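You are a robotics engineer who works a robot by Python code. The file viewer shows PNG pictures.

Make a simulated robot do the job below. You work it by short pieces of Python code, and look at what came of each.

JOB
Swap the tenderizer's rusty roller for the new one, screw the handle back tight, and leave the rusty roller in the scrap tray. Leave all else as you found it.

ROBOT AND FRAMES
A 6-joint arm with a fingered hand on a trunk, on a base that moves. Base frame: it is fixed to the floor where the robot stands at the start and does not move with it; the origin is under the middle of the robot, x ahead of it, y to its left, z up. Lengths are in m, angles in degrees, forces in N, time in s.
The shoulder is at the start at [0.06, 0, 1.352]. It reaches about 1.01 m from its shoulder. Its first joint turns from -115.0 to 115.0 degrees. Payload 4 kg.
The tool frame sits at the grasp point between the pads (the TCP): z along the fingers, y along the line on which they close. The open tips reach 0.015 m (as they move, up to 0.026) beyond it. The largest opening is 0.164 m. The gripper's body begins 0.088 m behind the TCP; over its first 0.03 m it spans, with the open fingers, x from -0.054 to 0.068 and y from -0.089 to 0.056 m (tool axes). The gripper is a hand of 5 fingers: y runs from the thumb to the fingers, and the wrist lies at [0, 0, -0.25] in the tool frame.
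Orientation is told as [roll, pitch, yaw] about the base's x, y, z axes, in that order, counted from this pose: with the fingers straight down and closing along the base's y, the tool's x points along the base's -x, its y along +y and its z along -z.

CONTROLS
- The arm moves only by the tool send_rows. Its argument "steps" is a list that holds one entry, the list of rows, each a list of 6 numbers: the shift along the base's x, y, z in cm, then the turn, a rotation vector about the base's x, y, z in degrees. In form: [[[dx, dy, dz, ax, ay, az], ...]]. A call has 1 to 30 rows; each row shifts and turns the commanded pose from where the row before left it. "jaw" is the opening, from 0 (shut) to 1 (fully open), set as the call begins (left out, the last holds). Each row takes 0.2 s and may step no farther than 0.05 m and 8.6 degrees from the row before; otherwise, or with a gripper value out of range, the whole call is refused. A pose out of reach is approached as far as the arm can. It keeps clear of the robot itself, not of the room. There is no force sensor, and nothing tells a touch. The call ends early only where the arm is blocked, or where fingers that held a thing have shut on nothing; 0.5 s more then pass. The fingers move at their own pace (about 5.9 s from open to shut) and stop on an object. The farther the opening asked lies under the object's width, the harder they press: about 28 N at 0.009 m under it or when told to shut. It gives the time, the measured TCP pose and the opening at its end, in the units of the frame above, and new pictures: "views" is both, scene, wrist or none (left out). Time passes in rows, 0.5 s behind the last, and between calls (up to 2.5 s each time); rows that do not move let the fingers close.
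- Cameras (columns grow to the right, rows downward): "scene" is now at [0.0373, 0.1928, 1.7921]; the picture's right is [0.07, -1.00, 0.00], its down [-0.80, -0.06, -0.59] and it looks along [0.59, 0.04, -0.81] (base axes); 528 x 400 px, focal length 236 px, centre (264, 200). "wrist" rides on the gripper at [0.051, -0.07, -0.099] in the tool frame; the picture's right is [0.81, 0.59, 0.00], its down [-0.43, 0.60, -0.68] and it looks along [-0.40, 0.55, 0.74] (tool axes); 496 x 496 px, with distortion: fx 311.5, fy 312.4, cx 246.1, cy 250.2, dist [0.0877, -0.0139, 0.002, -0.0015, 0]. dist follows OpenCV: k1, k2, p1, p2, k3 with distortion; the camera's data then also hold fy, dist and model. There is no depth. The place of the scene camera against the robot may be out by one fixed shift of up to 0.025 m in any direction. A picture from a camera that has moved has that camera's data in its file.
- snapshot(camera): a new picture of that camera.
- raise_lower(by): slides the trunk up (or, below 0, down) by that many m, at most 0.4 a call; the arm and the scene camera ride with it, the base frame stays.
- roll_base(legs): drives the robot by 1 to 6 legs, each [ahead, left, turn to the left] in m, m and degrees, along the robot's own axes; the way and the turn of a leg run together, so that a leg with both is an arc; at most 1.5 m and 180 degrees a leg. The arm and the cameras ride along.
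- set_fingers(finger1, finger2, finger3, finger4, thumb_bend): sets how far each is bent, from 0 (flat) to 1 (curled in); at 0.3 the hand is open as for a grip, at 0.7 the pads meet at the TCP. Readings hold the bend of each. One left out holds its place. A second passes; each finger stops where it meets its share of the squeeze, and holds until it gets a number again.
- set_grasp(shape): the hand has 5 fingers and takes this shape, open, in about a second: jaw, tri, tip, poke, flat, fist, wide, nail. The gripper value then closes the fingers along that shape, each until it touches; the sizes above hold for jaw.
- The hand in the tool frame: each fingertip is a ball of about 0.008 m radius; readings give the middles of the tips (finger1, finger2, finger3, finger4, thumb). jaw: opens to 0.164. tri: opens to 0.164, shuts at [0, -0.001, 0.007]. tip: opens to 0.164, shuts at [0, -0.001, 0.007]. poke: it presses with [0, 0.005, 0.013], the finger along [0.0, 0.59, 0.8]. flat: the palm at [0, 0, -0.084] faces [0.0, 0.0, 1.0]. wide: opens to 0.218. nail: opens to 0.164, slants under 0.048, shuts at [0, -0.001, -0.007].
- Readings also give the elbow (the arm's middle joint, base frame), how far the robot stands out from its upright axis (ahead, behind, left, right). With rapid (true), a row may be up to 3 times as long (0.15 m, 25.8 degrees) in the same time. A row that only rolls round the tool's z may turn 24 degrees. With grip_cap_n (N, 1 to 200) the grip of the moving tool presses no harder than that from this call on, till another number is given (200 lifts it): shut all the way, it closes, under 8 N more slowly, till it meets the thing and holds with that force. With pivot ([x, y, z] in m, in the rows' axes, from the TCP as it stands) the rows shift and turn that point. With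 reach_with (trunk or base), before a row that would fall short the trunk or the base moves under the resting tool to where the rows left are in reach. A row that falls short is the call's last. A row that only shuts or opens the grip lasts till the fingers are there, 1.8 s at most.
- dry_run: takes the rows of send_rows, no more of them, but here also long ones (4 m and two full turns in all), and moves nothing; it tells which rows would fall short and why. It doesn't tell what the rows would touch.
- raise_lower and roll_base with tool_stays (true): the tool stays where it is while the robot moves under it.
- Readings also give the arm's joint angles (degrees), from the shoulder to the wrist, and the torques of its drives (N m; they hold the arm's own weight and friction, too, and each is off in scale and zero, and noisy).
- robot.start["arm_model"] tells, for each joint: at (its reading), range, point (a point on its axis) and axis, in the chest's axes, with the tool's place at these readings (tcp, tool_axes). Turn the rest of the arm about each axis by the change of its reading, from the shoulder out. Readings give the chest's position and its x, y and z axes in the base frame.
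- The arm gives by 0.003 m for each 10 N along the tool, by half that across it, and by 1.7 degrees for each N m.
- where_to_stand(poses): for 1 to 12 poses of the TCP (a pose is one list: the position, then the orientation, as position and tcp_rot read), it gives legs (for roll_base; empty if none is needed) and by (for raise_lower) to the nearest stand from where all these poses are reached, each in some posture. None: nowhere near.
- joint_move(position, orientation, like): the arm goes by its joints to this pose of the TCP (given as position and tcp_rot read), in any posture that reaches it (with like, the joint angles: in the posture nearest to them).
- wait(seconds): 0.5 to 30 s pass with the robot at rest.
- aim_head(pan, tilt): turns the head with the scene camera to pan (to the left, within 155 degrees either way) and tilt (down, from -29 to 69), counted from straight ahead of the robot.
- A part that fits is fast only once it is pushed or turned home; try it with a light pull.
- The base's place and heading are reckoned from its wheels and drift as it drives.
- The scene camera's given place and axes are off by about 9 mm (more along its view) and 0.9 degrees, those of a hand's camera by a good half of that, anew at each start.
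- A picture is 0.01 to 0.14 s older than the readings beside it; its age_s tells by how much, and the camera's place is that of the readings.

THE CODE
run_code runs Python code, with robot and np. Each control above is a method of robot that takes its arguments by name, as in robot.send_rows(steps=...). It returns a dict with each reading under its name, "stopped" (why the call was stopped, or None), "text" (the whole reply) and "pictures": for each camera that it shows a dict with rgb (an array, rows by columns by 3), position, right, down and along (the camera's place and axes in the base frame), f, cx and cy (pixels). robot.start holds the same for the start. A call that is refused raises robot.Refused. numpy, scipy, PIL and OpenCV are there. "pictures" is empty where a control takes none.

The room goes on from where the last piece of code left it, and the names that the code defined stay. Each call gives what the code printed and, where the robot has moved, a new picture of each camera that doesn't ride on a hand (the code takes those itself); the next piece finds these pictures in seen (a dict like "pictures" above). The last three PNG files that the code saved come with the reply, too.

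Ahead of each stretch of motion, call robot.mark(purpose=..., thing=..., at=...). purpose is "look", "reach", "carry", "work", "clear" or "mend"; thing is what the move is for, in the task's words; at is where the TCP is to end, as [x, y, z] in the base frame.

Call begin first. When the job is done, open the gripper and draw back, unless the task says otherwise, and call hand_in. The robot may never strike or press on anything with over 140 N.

Request:
begin()

```text
The code runs in /workdir/runs/start0.
t: 0.0
position: [0.4749, -0.1709, 1.2377]
tcp_rot: [0.0, 0.1, 0.0]
width: 0.1639
shape: jaw
bend: [0.3, 0.3, 0.3, 0.3, 0.3]
fingertips: [[0.0848, -0.0279, 0.0072], [0.0531, 0.0735, 0.0069], [-0.0533, 0.0726, 0.0072], [-0.0841, -0.0281, 0.007], [-0.0003, -0.0899, 0.0074]]
joint angles: [22.3, 9.7, 0.0, 116.2, 0.0, 54.2, -112.3]
joint torques: [-0.04, -15.87, -1.01, -8.84, -0.08, -0.06, 0.0]
elbow: [0.1477, -0.0376, 1.6922]
trunk travel left (down, up): [-0.88, 0.11]
robot x, y, heading: [0.0007, -0.0062, 0.0]
stands out: [0.573, 0.308, 0.308, 0.308]
chest position: [0.0008, 0.0004, 1.3528]
chest axes: [[1.0, 0.0, -0.001], [0.0, 1.0, -0.0003], [0.001, 0.0003, 1.0]]
head pan, tilt: [4.0, 53.7]
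at 0 s; pictures: scene
```

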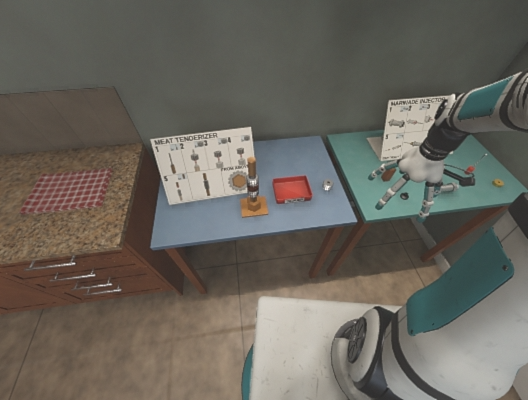

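```python
from PIL import Image
import cv2
print(robot.start.keys())
print(robot.start['arm_model'])
s=robot.snapshot(camera='scene')
print(s['text'])
p=s['pictures']['scene']
print({k:v for k,v in p.items() if k!='rgb'})
im=Image.fromarray(p['rgb'])
im.crop((140,110,360,260)).resize((1320,900),Image.LANCZOS).save('a.png')
w=robot.snapshot(camera='wrist')['pictures']['wrist']
print({k:v for k,v in w.items() if k!='rgb'})
Image.fromarray(w['rgb']).resize((992,992),Image.LANCZOS).save('b.png')
```

```text
dict_keys(['stopped', 'text', 't', 'position', 'tcp_rot', 'width', 'shape', 'bend', 'fingertips', 'joint angles', 'joint torques', 'elbow', 'trunk travel left (down, up)', 'robot x, y, heading', 'stands out', 'chest position', 'chest axes', 'head pan, tilt', 'pictures', 'arm_model'])
{'at': [22.29, 9.66, 0.0, 116.16, -0.01, 54.18, -112.29], 'range': [[-112.0, 112.0], [-18.0, 155.0], [0.0, 0.0], [2.0, 147.0], [-164.0, 164.0], [-81.0, 81.0], [-172.0, 172.0]], 'point': [[0.0588, -0.0004, -0.0996], [0.0587, -0.0004, 0.0004], [0.075, -0.0072, 0.1047], [0.1487, -0.0376, 0.3417], [0.2669, -0.086, 0.2977], [0.4732, -0.1705, 0.1369], [0.4733, -0.1705, 0.0669]], 'axis': [[0.001, 0.0003, -1.0], [0.3794, 0.9252, 0.0007], [0.0, 0.0, 0.0], [0.3794, 0.9252, 0.0007], [0.7508, -0.3074, -0.5847], [0.3793, 0.9253, 0.0005], [0.0009, 0.0002, -1.0]], 'slides': [False, False, False, False, False, False, False], 'tcp': [0.4735, -0.1705, -0.1131], 'tool_axes': [[-1.0, 0.0, -0.0009], [0.0, 1.0, 0.0002], [0.0009, 0.0002, -1.0]]}
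taken
{'position': array([0.0373, 0.1928, 1.7921]), 'right': array([ 7.040e-02, -9.975e-01,  2.000e-04]), 'down': array([-0.8045, -0.0569, -0.5912]), 'along': array([ 0.5898,  0.0414, -0.8065]), 'f': 236.0, 'cx': 264.0, 'cy': 200.0, 'age_s': 0.018}
{'position': array([ 0.4243, -0.2405,  1.3377]), 'right': array([-8.084e-01,  5.886e-01, -7.000e-04]), 'down': array([0.4334, 0.5962, 0.6758]), 'along': array([ 0.3982,  0.546 , -0.7371]), 'f': 311.5, 'cx': 246.1, 'cy': 250.2, 'fy': 312.4, 'dist': array([ 0.0877, -0.0139,  0.002 , -0.0015,  0.    ]), 'model': 'radial', 'age_s': 0.037}
at 0 s; pictures: a.png, b.png
```

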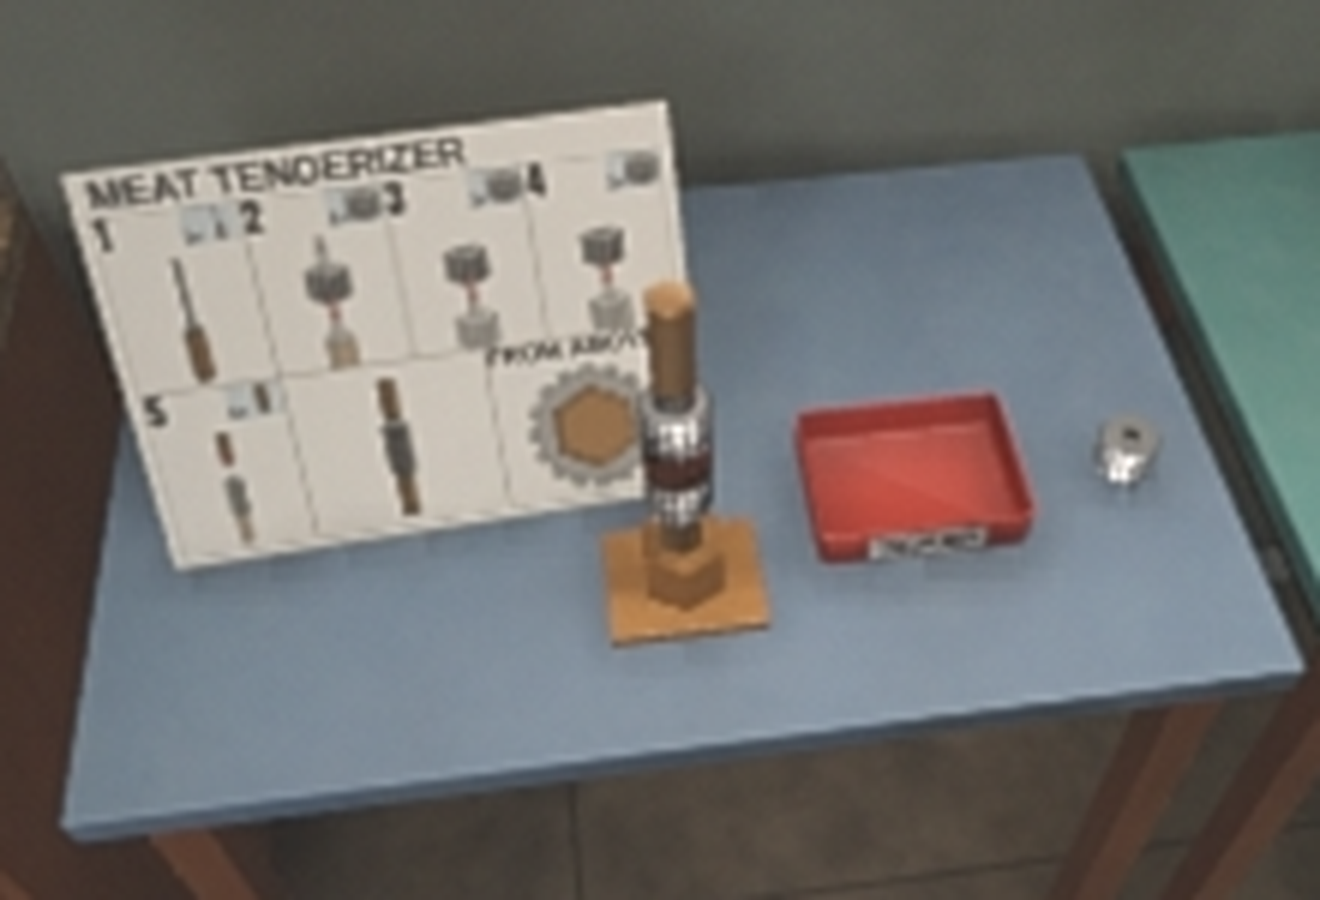

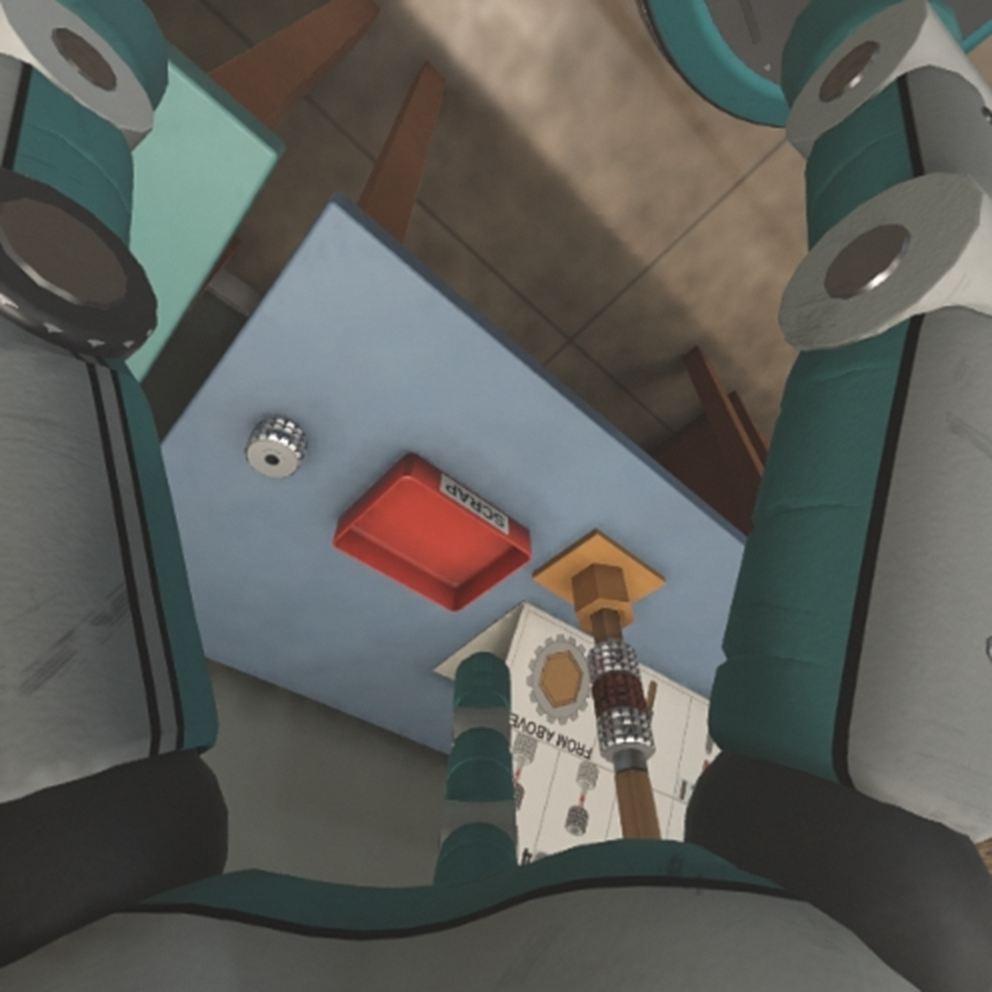

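```python
S0=p; W0=w
def ray(c,u,v):
    if 'dist' in c:
        K=np.array([[c['f'],0,c['cx']],[0,c['fy'],c['cy']],[0,0,1]])
        x,y=cv2.undistortPoints(np.array([[[u,v]]],float),K,np.array(c['dist'])).ravel()
    else:
        x,y=(u-c['cx'])/c['f'],(v-c['cy'])/c['f']
    d=x*np.array(c['right'])+y*np.array(c['down'])+np.array(c['along'])
    return np.array(c['position']),d/np.linalg.norm(d)
def proj(c,P):
    P=np.atleast_2d(P)-c['position']
    X=np.c_[P@c['right'],P@c['down'],P@c['along']]
    if 'dist' in c:
        K=np.array([[c['f'],0,c['cx']],[0,c['fy'],c['cy']],[0,0,1]])
        return cv2.projectPoints(X,np.zeros(3),np.zeros(3),K,np.array(c['dist']))[0].reshape(-1,2)
    return np.c_[c['cx']+c['f']*X[:,0]/X[:,2],c['cy']+c['f']*X[:,1]/X[:,2]]
def tri(*obs):
    A=np.zeros((3,3));b=np.zeros(3);R=[]
    for c,u,v in obs:
        o,d=ray(c,u,v);M=np.eye(3)-np.outer(d,d);A+=M;b+=M@o;R.append((o,M))
    P=np.linalg.solve(A,b)
    return P.round(4),[round(float(np.linalg.norm(M@(P-o))),4) for o,M in R]
def onz(c,u,v,z):
    o,d=ray(c,u,v);return (o+d*(z-o[2])/d[2]).round(4)
def crop(c,box,k,name,grid=True):
    from PIL import ImageDraw
    im=Image.fromarray(c['rgb']).crop(box).resize(((box[2]-box[0])*k,(box[3]-box[1])*k),Image.BICUBIC)
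    d=ImageDraw.Draw(im)
    if grid:
        st=10 if (box[2]-box[0])<200 else 20 if (box[2]-box[0])<350 else 50
        for u in range(-(-box[0]//st)*st,box[2],st):
            x=(u-box[0]+.5)*k; d.line([x,0,x,8],fill='yellow'); d.text((x+2,8),str(u),fill='yellow')
        for v in range(-(-box[1]//st)*st,box[3],st):
            y=(v-box[1]+.5)*k; d.line([0,y,8,y],fill='yellow'); d.text((10,y-4),str(v),fill='yellow')
    im.save(name); return im
sc=lambda x,y:(S0,140+x/6-.5,110+y/6-.5)
wr=lambda x,y:(W0,x/2-.5,y/2-.5)
print('table corner',tri(sc(1302,668),wr(333,198)))
print('new roller top',tri(sc(1131,435),wr(272,460)))
print('stand FR',tri(sc(771,622),wr(597,532)))
print('stand FL',tri(sc(612,640),wr(665,579)))
print('stand BR',tri(sc(752,520),wr(534,577)))
print('tray BR',tri(sc(996,394),wr(335,545)))
print('tray BL',tri(sc(797,410),wr(456,610)))
print('rusty',tri(sc(678,465),wr(618,693)))
crop(S0,(230,145,290,225),14,'a.png')
crop(W0,(255,255,355,430),7,'b.png')
crop(S0,(145,120,265,210),11,'c.png')
```

```text
table corner (array([ 0.6049, -0.186 ,  0.882 ]), [0.0108, 0.0108])
new roller top (array([ 0.806 , -0.0687,  0.9004]), [0.0123, 0.0123])
stand FR (array([0.6244, 0.2138, 0.8705]), [0.0107, 0.0107])
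stand FL (array([0.6025, 0.3347, 0.864 ]), [0.0115, 0.0115])
stand BR (array([0.721 , 0.236 , 0.8701]), [0.0113, 0.0113])
tray BR (array([0.8397, 0.0414, 0.9034]), [0.0131, 0.0131])
tray BL (array([0.8135, 0.2058, 0.8973]), [0.0146, 0.0146])
rusty (array([0.6614, 0.2854, 1.0117]), [0.0092, 0.0092])
at 0 s; pictures: a.png, b.png, c.png
```

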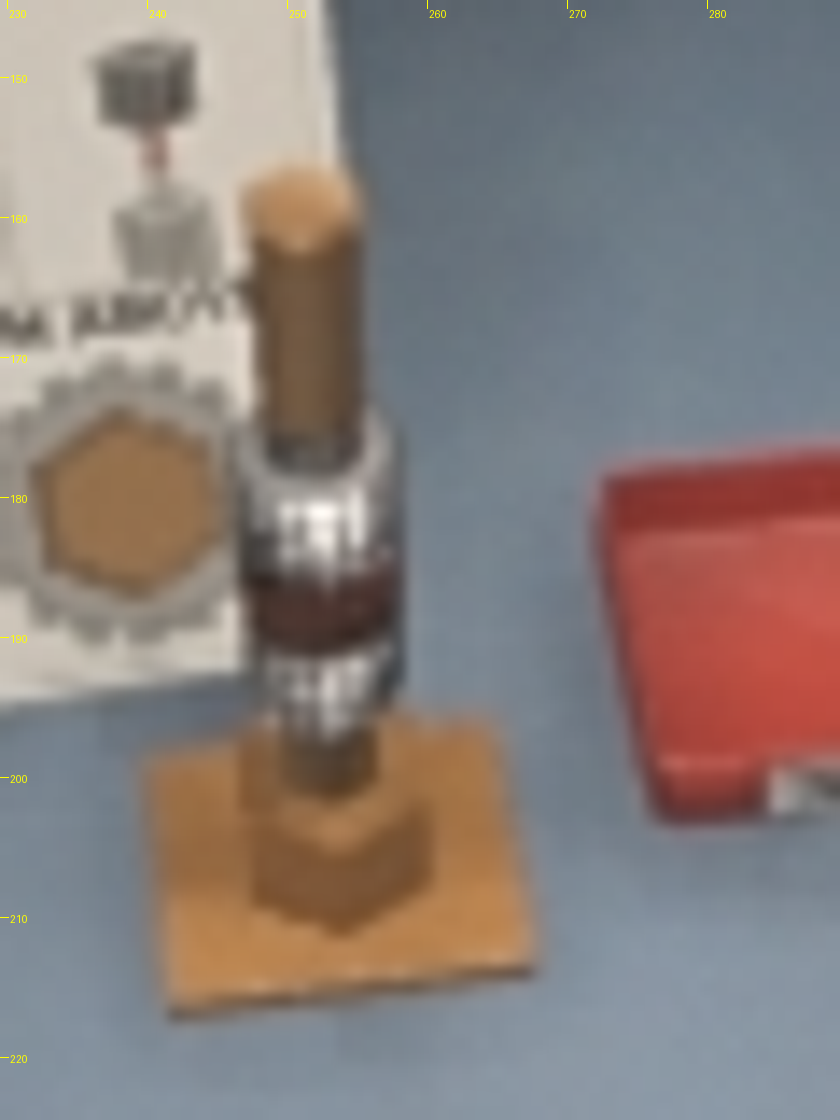

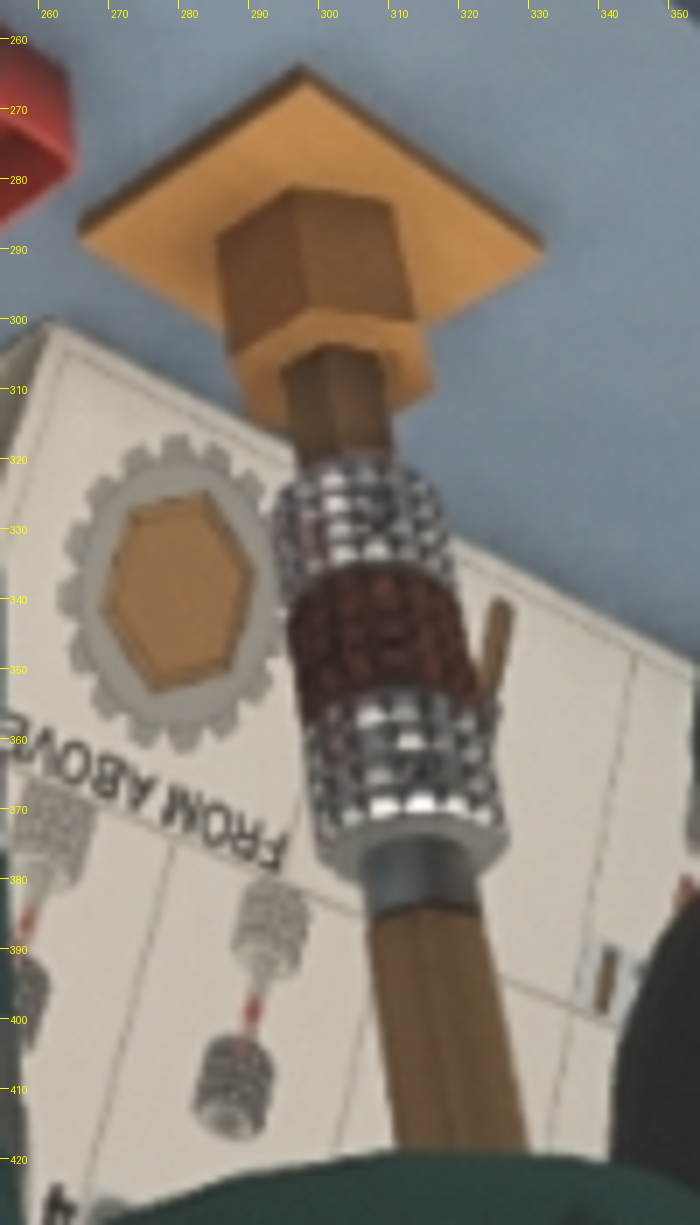

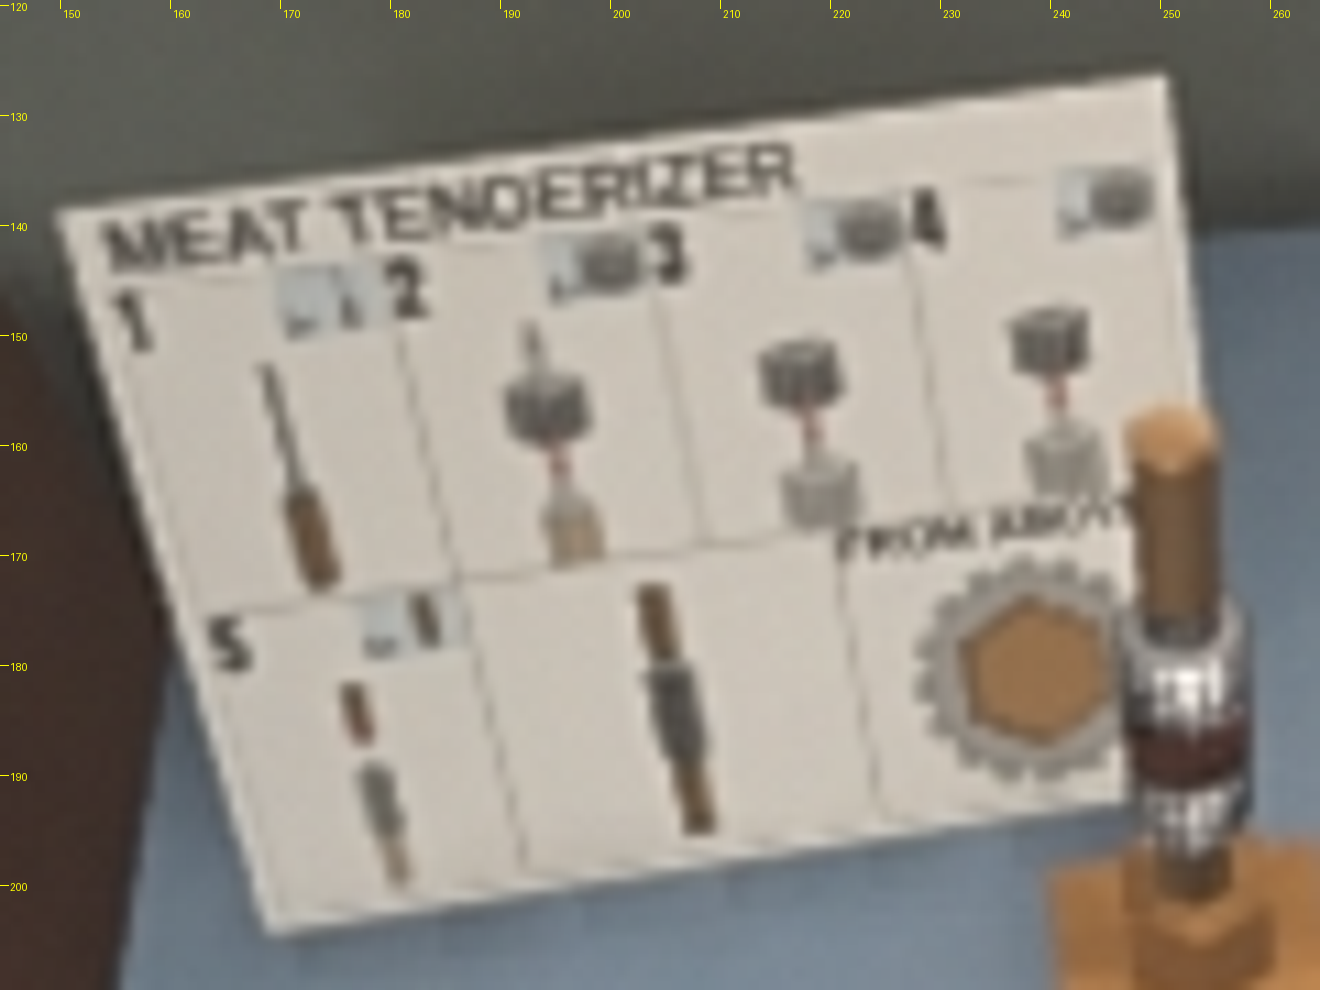

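```python
from scipy.spatial.transform import Rotation as Rot
o,d=ray(S0,251,159.3); print('handle top',o+d*(0.655-o[0])/d[0])
for nm,(x,y) in dict(FL=(62,825),FR=(1302,668),BR=(1082,155),cardBL=(178,570),cardBR=(645,497)).items(): print(nm,onz(*sc(x,y),0.87))
print('card BR wrist',onz(W0,261.5,300.5,0.87))
poses=[[0.66,0.285,1.26,0,0,130],[0.66,0.285,1.0,0,0,0],[0.806,-0.069,0.885,0,0,0],[0.77,0.11,0.89,0,0,0],[0.63,0.0,0.89,0,0,0]]
print(robot.where_to_stand(poses=poses)['text'])
print(robot.dry_run(steps=[[[33,10,-35,0,0,0]]])['text'])
```

```text
handle top [0.655      0.28329012 1.19154177]
FL [0.4319 0.7042 0.87  ]
FR [ 0.6241 -0.188   0.87  ]
BR [ 1.2204 -0.0633  0.87  ]
cardBL [0.6531 0.6902 0.87  ]
cardBR [0.7527 0.3276 0.87  ]
card BR wrist [0.7426 0.2585 0.87  ]
legs: [[0.15, 0.0, 0.0]]
by: -0.1
would fall short: row 1 (row 1: the arm is stretched; short by 0.021 m and 0.0 degrees; the last pose is in reach with the trunk moved by -0.1 m; with reach_with the robot looks for a place from which the rows are in reach)
fingertips at the last pose, as now bent (base frame): [[0.72, -0.098, 0.882], [0.752, 0.003, 0.882], [0.858, 0.003, 0.882], [0.89, -0.098, 0.882], [0.805, -0.16, 0.882]]
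at 0 s; pictures: scene
```

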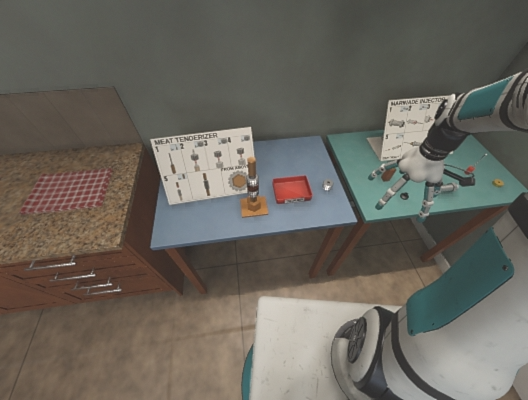

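```python
robot.mark(purpose='reach',thing='tenderizer handle',at=[0.625,-0.171,1.238])
r=robot.roll_base(legs=[[0.15,0,0]])
print(r['text'])
S1=r['pictures']['scene']
W1=robot.snapshot(camera='wrist')['pictures']['wrist']; R1=r
crop(W1,(0,0,496,496),2,'a.png')
crop(S1,(130,130,380,310),5,'b.png')
```

```text
t: 2.0
position: [0.6272, -0.1713, 1.2369]
tcp_rot: [0.0, 0.2, -0.1]
width: 0.1639
shape: jaw
bend: [0.3, 0.3, 0.3, 0.3, 0.3]
fingertips: [[0.0848, -0.0279, 0.0072], [0.0531, 0.0735, 0.0069], [-0.0533, 0.0726, 0.0072], [-0.0841, -0.0281, 0.007], [-0.0003, -0.0899, 0.0074]]
joint angles: [22.2, 9.7, 0.0, 116.1, -0.1, 54.3, -112.2]
joint torques: [0.13, -15.78, -1.03, -8.64, -0.03, -0.06, -0.04]
elbow: [0.2991, -0.0391, 1.6928]
trunk travel left (down, up): [-0.88, 0.11]
robot x, y, heading: [0.1485, 0.0008, -0.2]
stands out: [0.573, 0.332, 0.308, 0.308]
chest position: [0.1506, -0.0001, 1.3534]
chest axes: [[1.0, -0.0016, -0.0013], [0.0016, 1.0, -0.0003], [0.0013, 0.0003, 1.0]]
head pan, tilt: [4.0, 53.7]
at 2 s; pictures: scene, a.png, b.png
```

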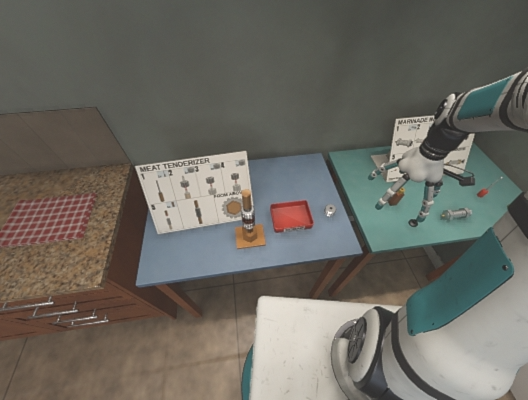

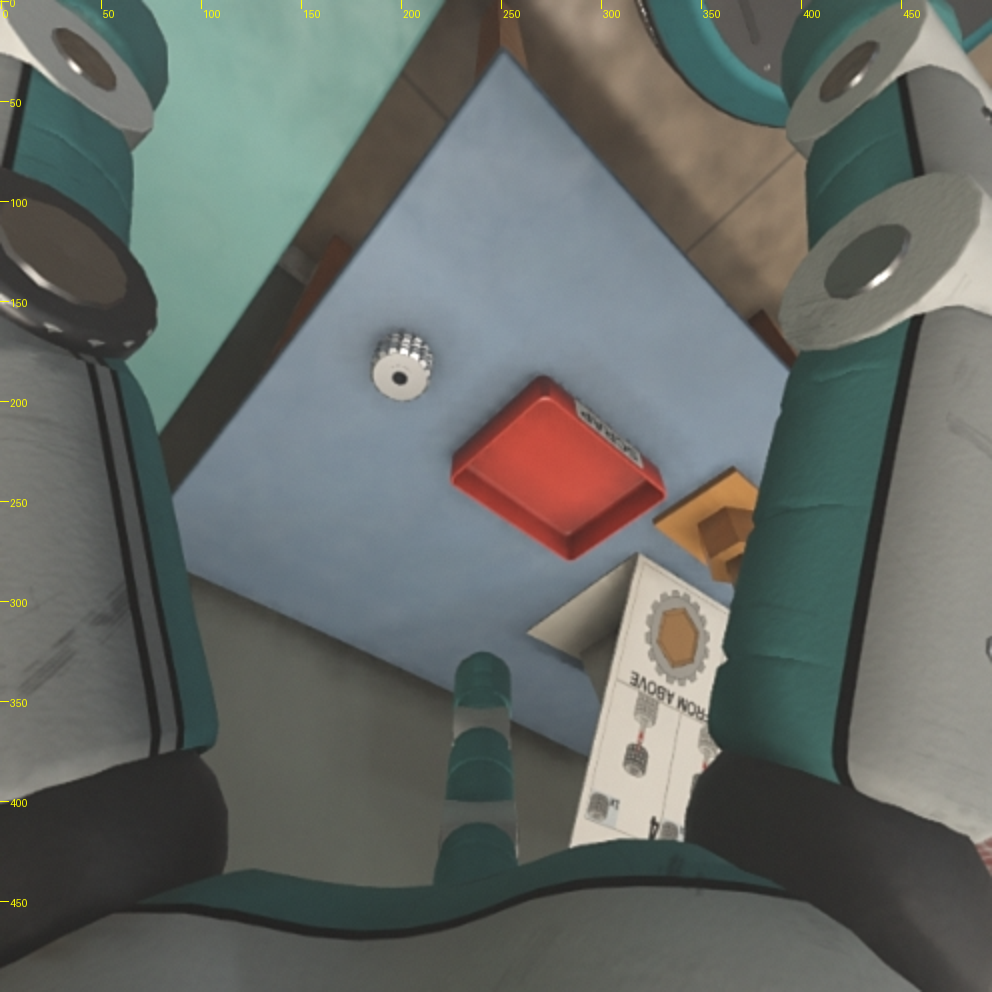

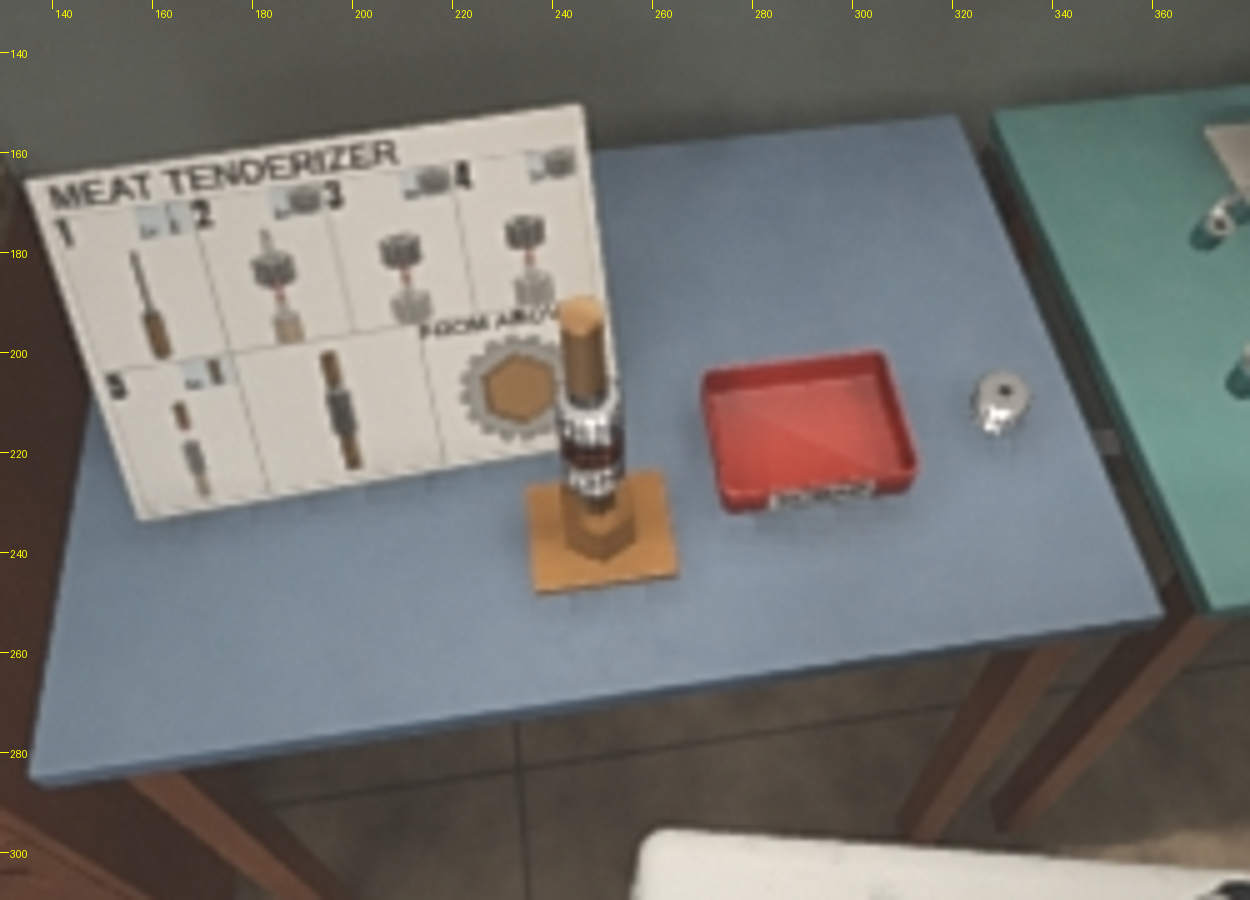

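```python
AM=robot.start['arm_model']
def fk(r):
    q=np.array(r['joint angles'])-np.array(AM['at'])
    R=np.eye(3);t=np.zeros(3)
    for i in range(7):
        a=np.array(AM['axis'][i],float)
        if np.linalg.norm(a)<.5: continue
        Ri=Rot.from_rotvec(a/np.linalg.norm(a)*np.radians(q[i])).as_matrix();pt=np.array(AM['point'][i])
        t=t+R@(pt-Ri@pt);R=R@Ri
    P=R@np.array(AM['tcp'])+t; T=R@np.array(AM['tool_axes']).T
    C=np.array(r['chest axes']).T
    return C@P+np.array(r['chest position']),C@T,P
print(fk(robot.start)[0],fk(R1))
CMD=dict(p=np.array([0.626,-0.171,1.2375]),yaw=0.0)
LOG=[];WV=[]
def show(r):
    print('t',r['t'],'pos',r['position'],'rot',r['tcp_rot'],'w',r['width'],'stopped',r['stopped'])
    print('  cmd',CMD['p'].round(4),round(CMD['yaw'],1),'q',r['joint angles'],'tau',r['joint torques'],'chest',r['chest position'])
def send(rows,quiet=False,**kw):
    rows=np.array(rows,float)
    r=robot.send_rows(steps=[rows.tolist()],**kw)
    CMD['p']=CMD['p']+rows[:,:3].sum(0)/100;CMD['yaw']+=rows[:,5].sum()
    LOG.append((dict(p=CMD['p'].copy(),yaw=CMD['yaw']),r))
    if 'wrist' in r['pictures']:
        c=r['pictures']['wrist'];c['r']={k:v for k,v in r.items() if k!='pictures'};c['cmd']=LOG[-1][0];WV.append(c)
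    if not quiet: show(r)
    if r['stopped']: print(r['text'])
    return r
def plan(pts,step=0.04,rot=8.3,ease=True):
    # pts: list of (x,y,z,yaw); one flowing polyline from the commanded pose
    P=np.array([[*CMD['p'],CMD['yaw']]]+[list(q) for q in pts],float)
    D=np.diff(P,axis=0);L=np.maximum(np.linalg.norm(D[:,:3],axis=1)/step,np.abs(D[:,3])/rot)
    s=np.r_[0,np.cumsum(L)];n=max(1,int(np.ceil(s[-1]-1e-9)))
    wts=np.ones(n)
    if ease and n>=2: wts=np.r_[.5,np.ones(n-1),.5]
    u=np.r_[0,np.cumsum(wts)]/wts.sum()*s[-1]
    Q=np.stack([np.interp(u,s,P[:,i]) for i in range(4)],1);d=np.diff(Q,axis=0)
    return np.c_[d[:,:3]*100,np.zeros((len(d),2)),d[:,3]]
def go(pts,step=0.04,rot=8.3,**kw):
    rows=plan(pts,step,rot)
    v=kw.pop('views',None)
    while len(rows)>30:
        r=send(rows[:30],**kw);rows=rows[30:]
        if r['stopped']: return r
    if v: kw['views']=v
    return send(rows,**kw)
robot.mark(purpose='reach',thing='tenderizer handle',at=[0.66,0.285,1.15])
r=go([(0.62,0.06,1.28,-45)],views='wrist')
crop(WV[-1],(0,0,496,496),2,'a.png')
```

```text
[ 0.47372209 -0.1699895   1.23872045] (array([ 0.62370992, -0.17098767,  1.23979024]), array([[-9.99999178e-01,  6.81800632e-04, -2.49768941e-03],
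       [ 6.82781108e-04,  1.00000092e+00, -6.20078476e-04],
       [ 2.49774397e-03, -6.19702026e-04, -9.99998004e-01]]), array([ 0.47352904, -0.17009611, -0.1130452 ]))
t 4.6 pos [0.621, 0.0595, 1.28] rot [-0.2, 0.1, -44.9] w 0.1639 stopped None
  cmd [0.62 0.06 1.28] -45.0 q [-8.3, 1.2, 0.0, 119.5, 0.1, 59.4, -37.0] tau [-0.07, -12.96, -1.18, -9.33, -0.03, 0.08, -0.08] chest [0.1518, 0.0014, 1.3528]
at 5 s; pictures: scene, a.png
```

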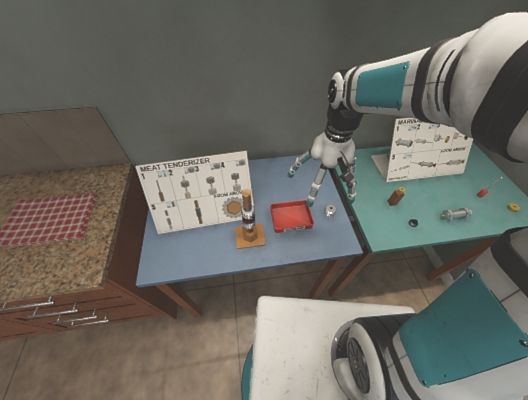

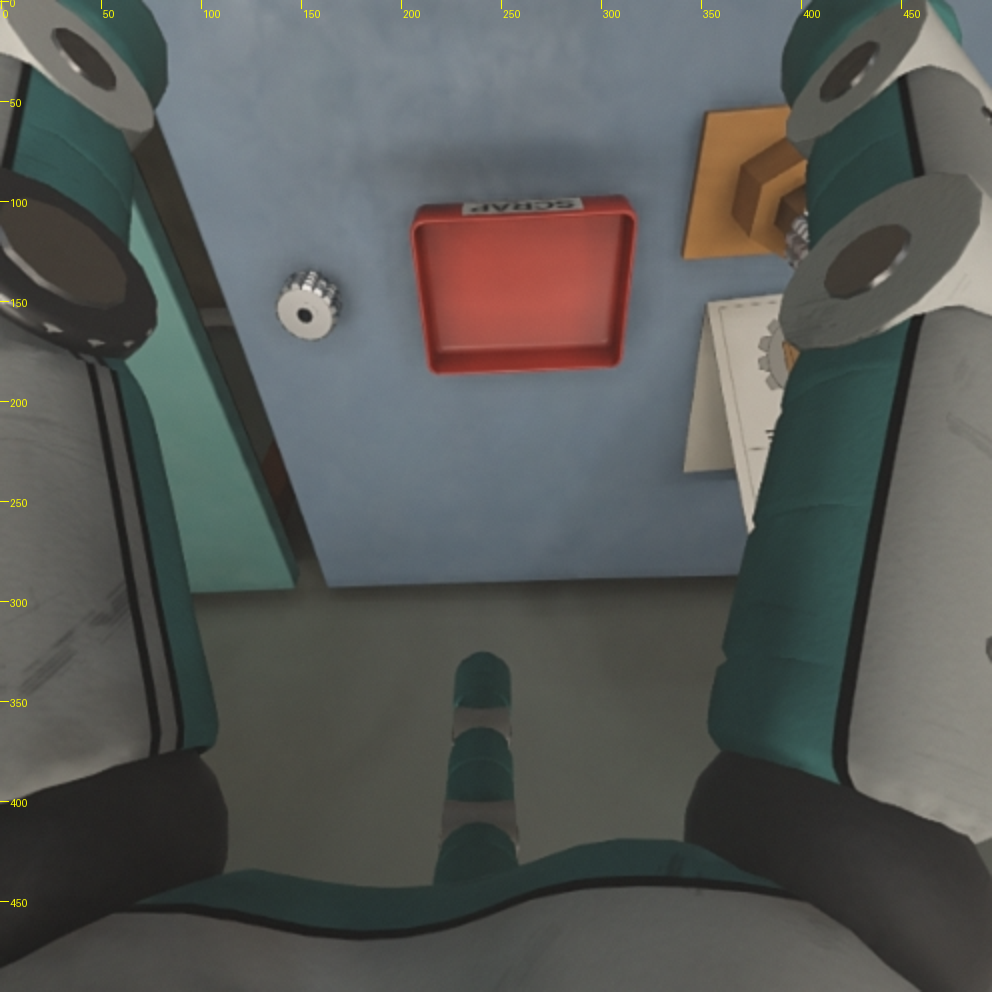

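```python
W2=WV[-1]
h=lambda c,x,y:(c,x/2-.5,y/2-.5)
print('roller',tri(h(W0,272,460),h(W1,400,378),h(W2,305,315.5)))
print('standFR',tri(h(W0,597,532),h(W1,735,469),h(W2,708,112)))
print('standBR',tri(h(W0,534,577),h(W1,655,522),h(W2,685,258)))
print('cardBR',tri(h(W0,524,602),h(W1,638,553),h(W2,708,302)))
print('cardBack',tri(h(W0,433,670),h(W1,527,632),h(W2,684,472)))
print('table FR',tri(h(W0,333,198),h(W1,503,50)))
print('handle top scene',tri((S0,251,159.3),(S1,130+580/5-.5,130+313/5-.5)))
print('card top scene',tri((S0,250.5,126.5),(S1,130+583/5-.5,130+103/5-.5)))
```

```text
roller (array([ 0.7954, -0.0682,  0.8933]), [0.0015, 0.0013, 0.0007])
standFR (array([0.6144, 0.2109, 0.8664]), [0.001, 0.001, 0.0015])
standBR (array([0.7102, 0.2331, 0.8651]), [0.0009, 0.0006, 0.0004])
cardBR (array([0.7462, 0.2676, 0.8623]), [0.0018, 0.001, 0.0025])
cardBack (array([0.9305, 0.3181, 0.8604]), [0.0021, 0.001, 0.0013])
table FR (array([ 0.6082, -0.1854,  0.8454]), [0.0016, 0.0016])
handle top scene (array([0.6545, 0.2837, 1.1921]), [0.0005, 0.0005])
card top scene (array([0.8951, 0.312 , 1.1537]), [0.0001, 0.0001])
at 5 s; pictures: none, as the robot has not moved
```

```python
r=go([(0.645,0.255,1.275,-115)],views='wrist');W3=WV[-1]
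crop(W3,(0,0,496,496),2,'a.png')
r=go([(0.65,0.28,1.235,-175)],views='wrist');W4=WV[-1]
crop(W4,(0,0,496,496),2,'b.png')
```

```text
t 7.1 pos [0.6428, 0.2555, 1.2751] rot [0.1, 0.1, -115.5] w 0.1639 stopped None
  cmd [0.645 0.255 1.275] -115.0 q [-30.5, 14.4, 0.0, 103.9, 0.1, 61.6, 55.8] tau [-0.06, -17.6, -1.24, -9.57, -0.04, -0.01, -0.07] chest [0.1518, 0.0016, 1.3509]
t 9.3 pos [0.6498, 0.2806, 1.2365] rot [0.2, 0.0, -175.4] w 0.1639 stopped None
  cmd [0.65  0.28  1.235] -175.0 q [-32.7, 19.9, 0.0, 102.4, -0.2, 57.7, 118.0] tau [0.38, -19.09, -1.01, -9.66, 0.08, -0.08, -0.05] chest [0.1516, 0.0017, 1.3509]
at 9 s; pictures: scene, a.png, b.png
```

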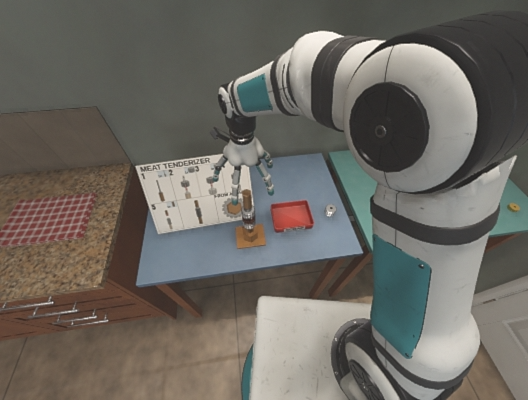

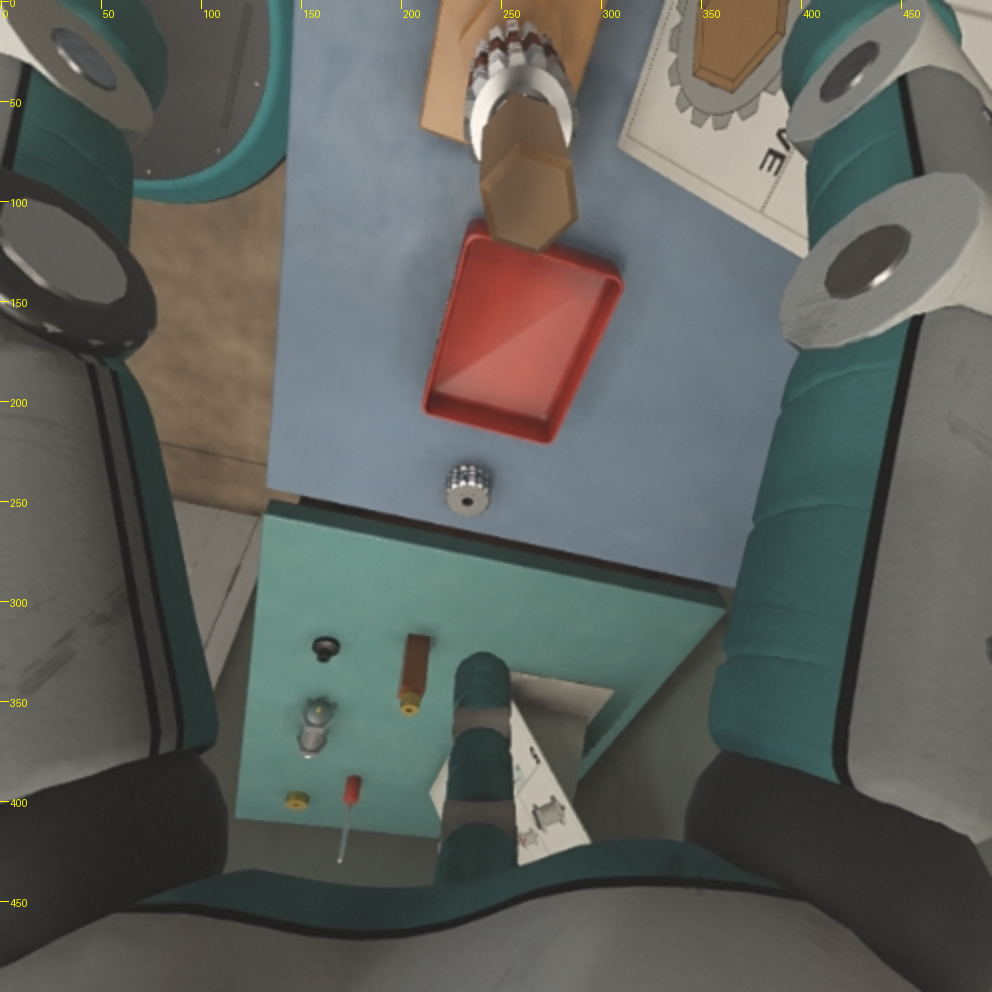

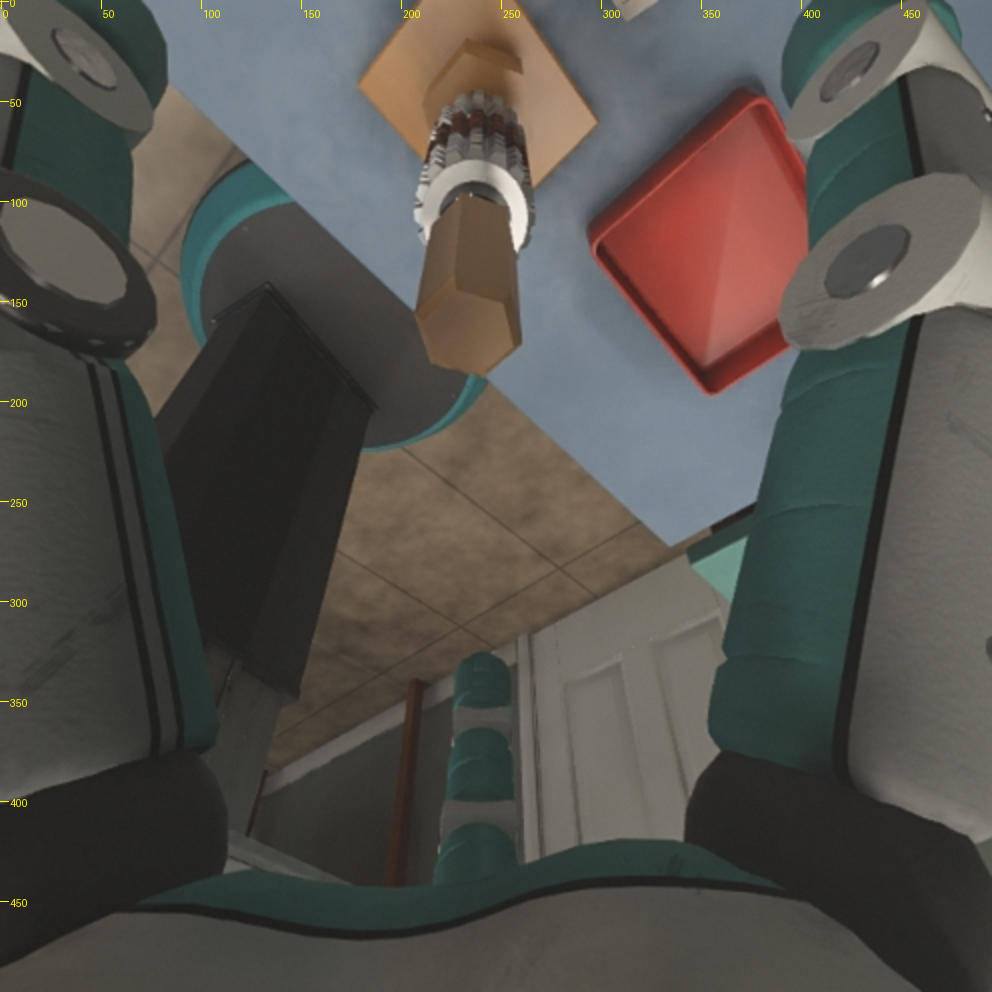

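```python
print(tri(h(W3,529,200),h(W4,469,331)))
r=go([(0.65,0.28,1.212,-222)],views='wrist',jaw=0.7);W5=WV[-1]
crop(W5,(0,0,496,496),2,'a.png')
crop(W3,(200,0,330,140),8,'b.png')
crop(W4,(170,0,330,200),6,'c.png')
print(r['fingertips'])
```

```text
(array([0.642 , 0.2807, 1.1658]), [0.0015, 0.0015])
t 11.4 pos [0.6495, 0.2806, 1.2128] rot [0.1, 0.1, 137.9] w 0.114 stopped None
  cmd [0.65  0.28  1.212] -222.0 q [-32.6, 21.7, 0.0, 103.6, 0.0, 54.7, 164.5] tau [-0.24, -19.39, -0.74, -9.27, -0.12, 0.05, -0.03] chest [0.1519, 0.0017, 1.3509]
[[0.0622, -0.0196, 0.0073], [0.0376, 0.0534, 0.008], [-0.0383, 0.0529, 0.0067], [-0.0617, -0.0203, 0.0069], [0.0004, -0.0654, 0.0069]]
at 11 s; pictures: scene, a.png, b.png, c.png
```

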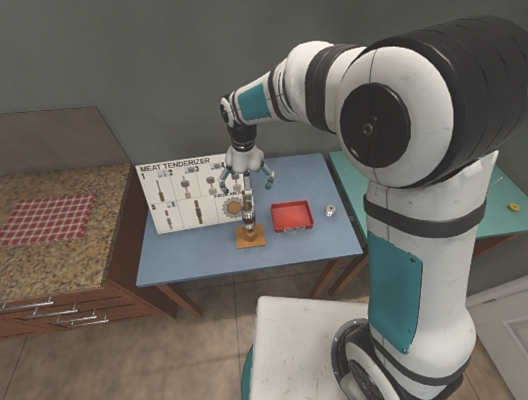

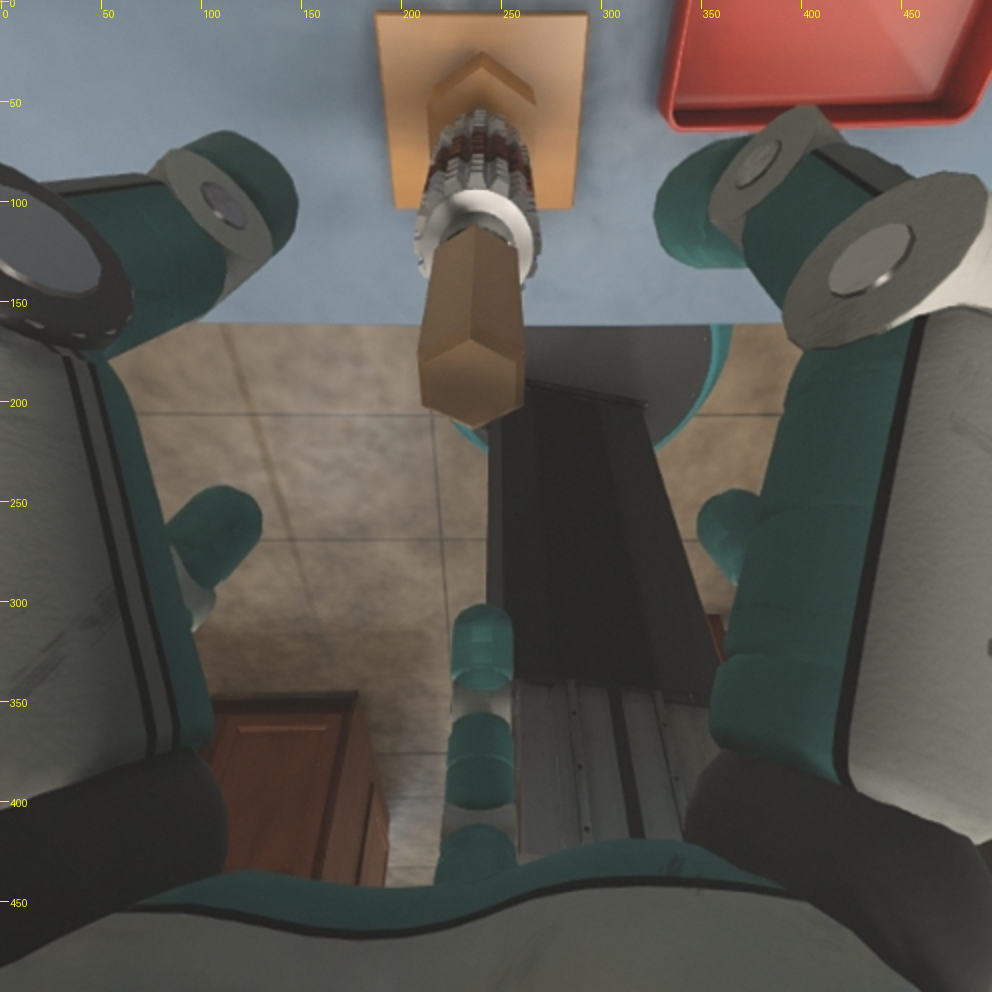

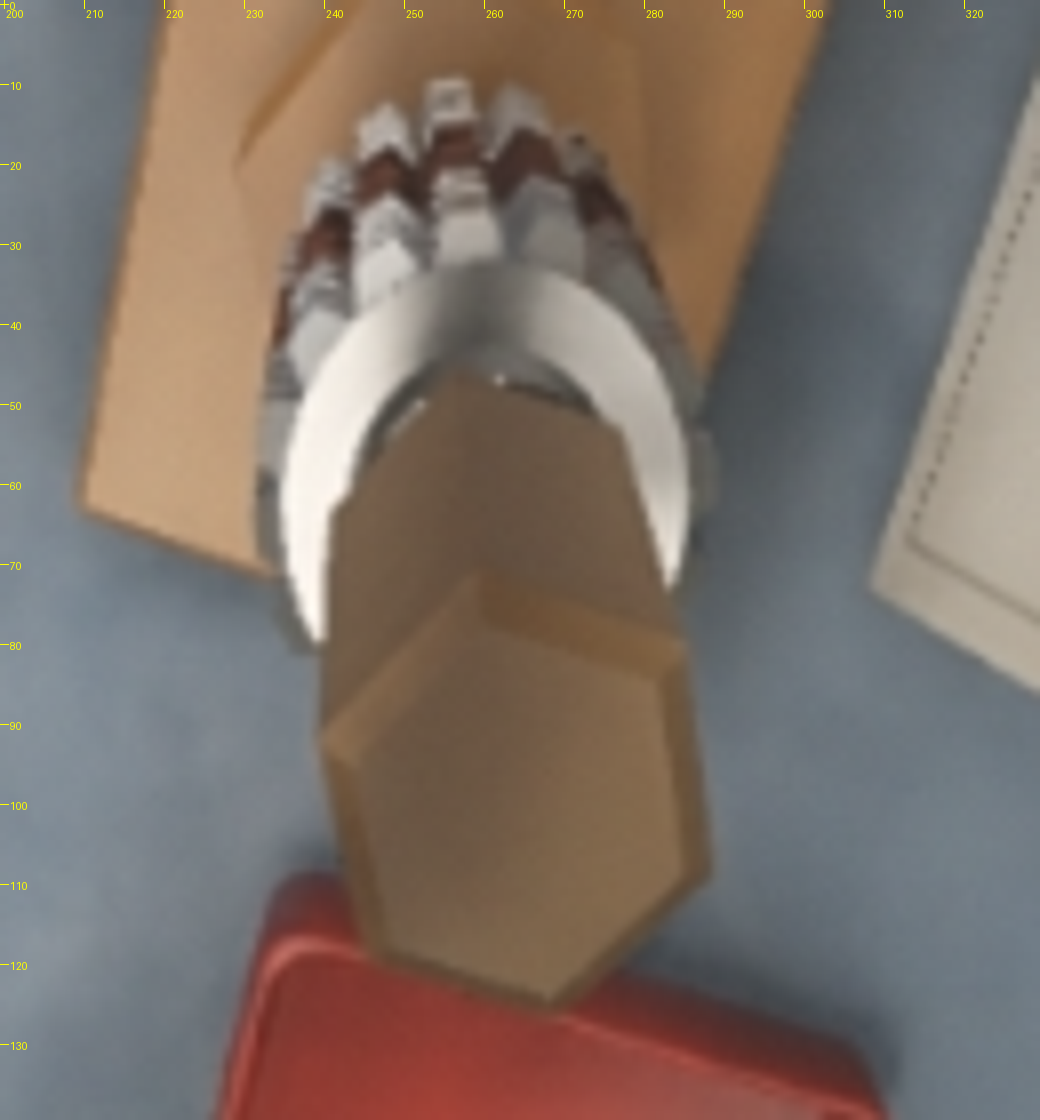

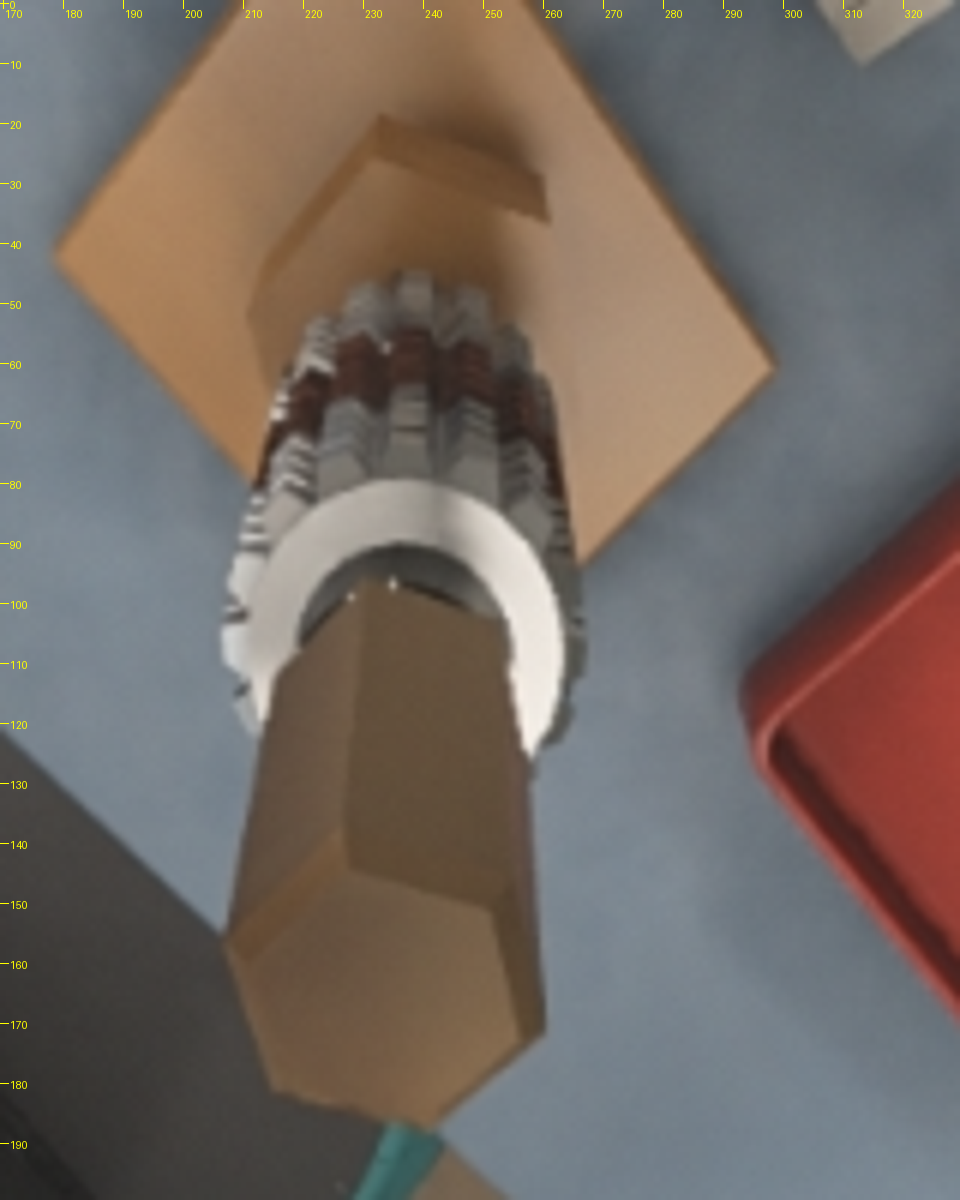

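```python
crop(W5,(170,0,330,220),6,'a.png')
crop(W2,(325,40,405,250),6,'b.png')
crop(W1,(250,220,390,330),8,'c.png')
```

```text
at 11 s; pictures: a.png, b.png, c.png
```

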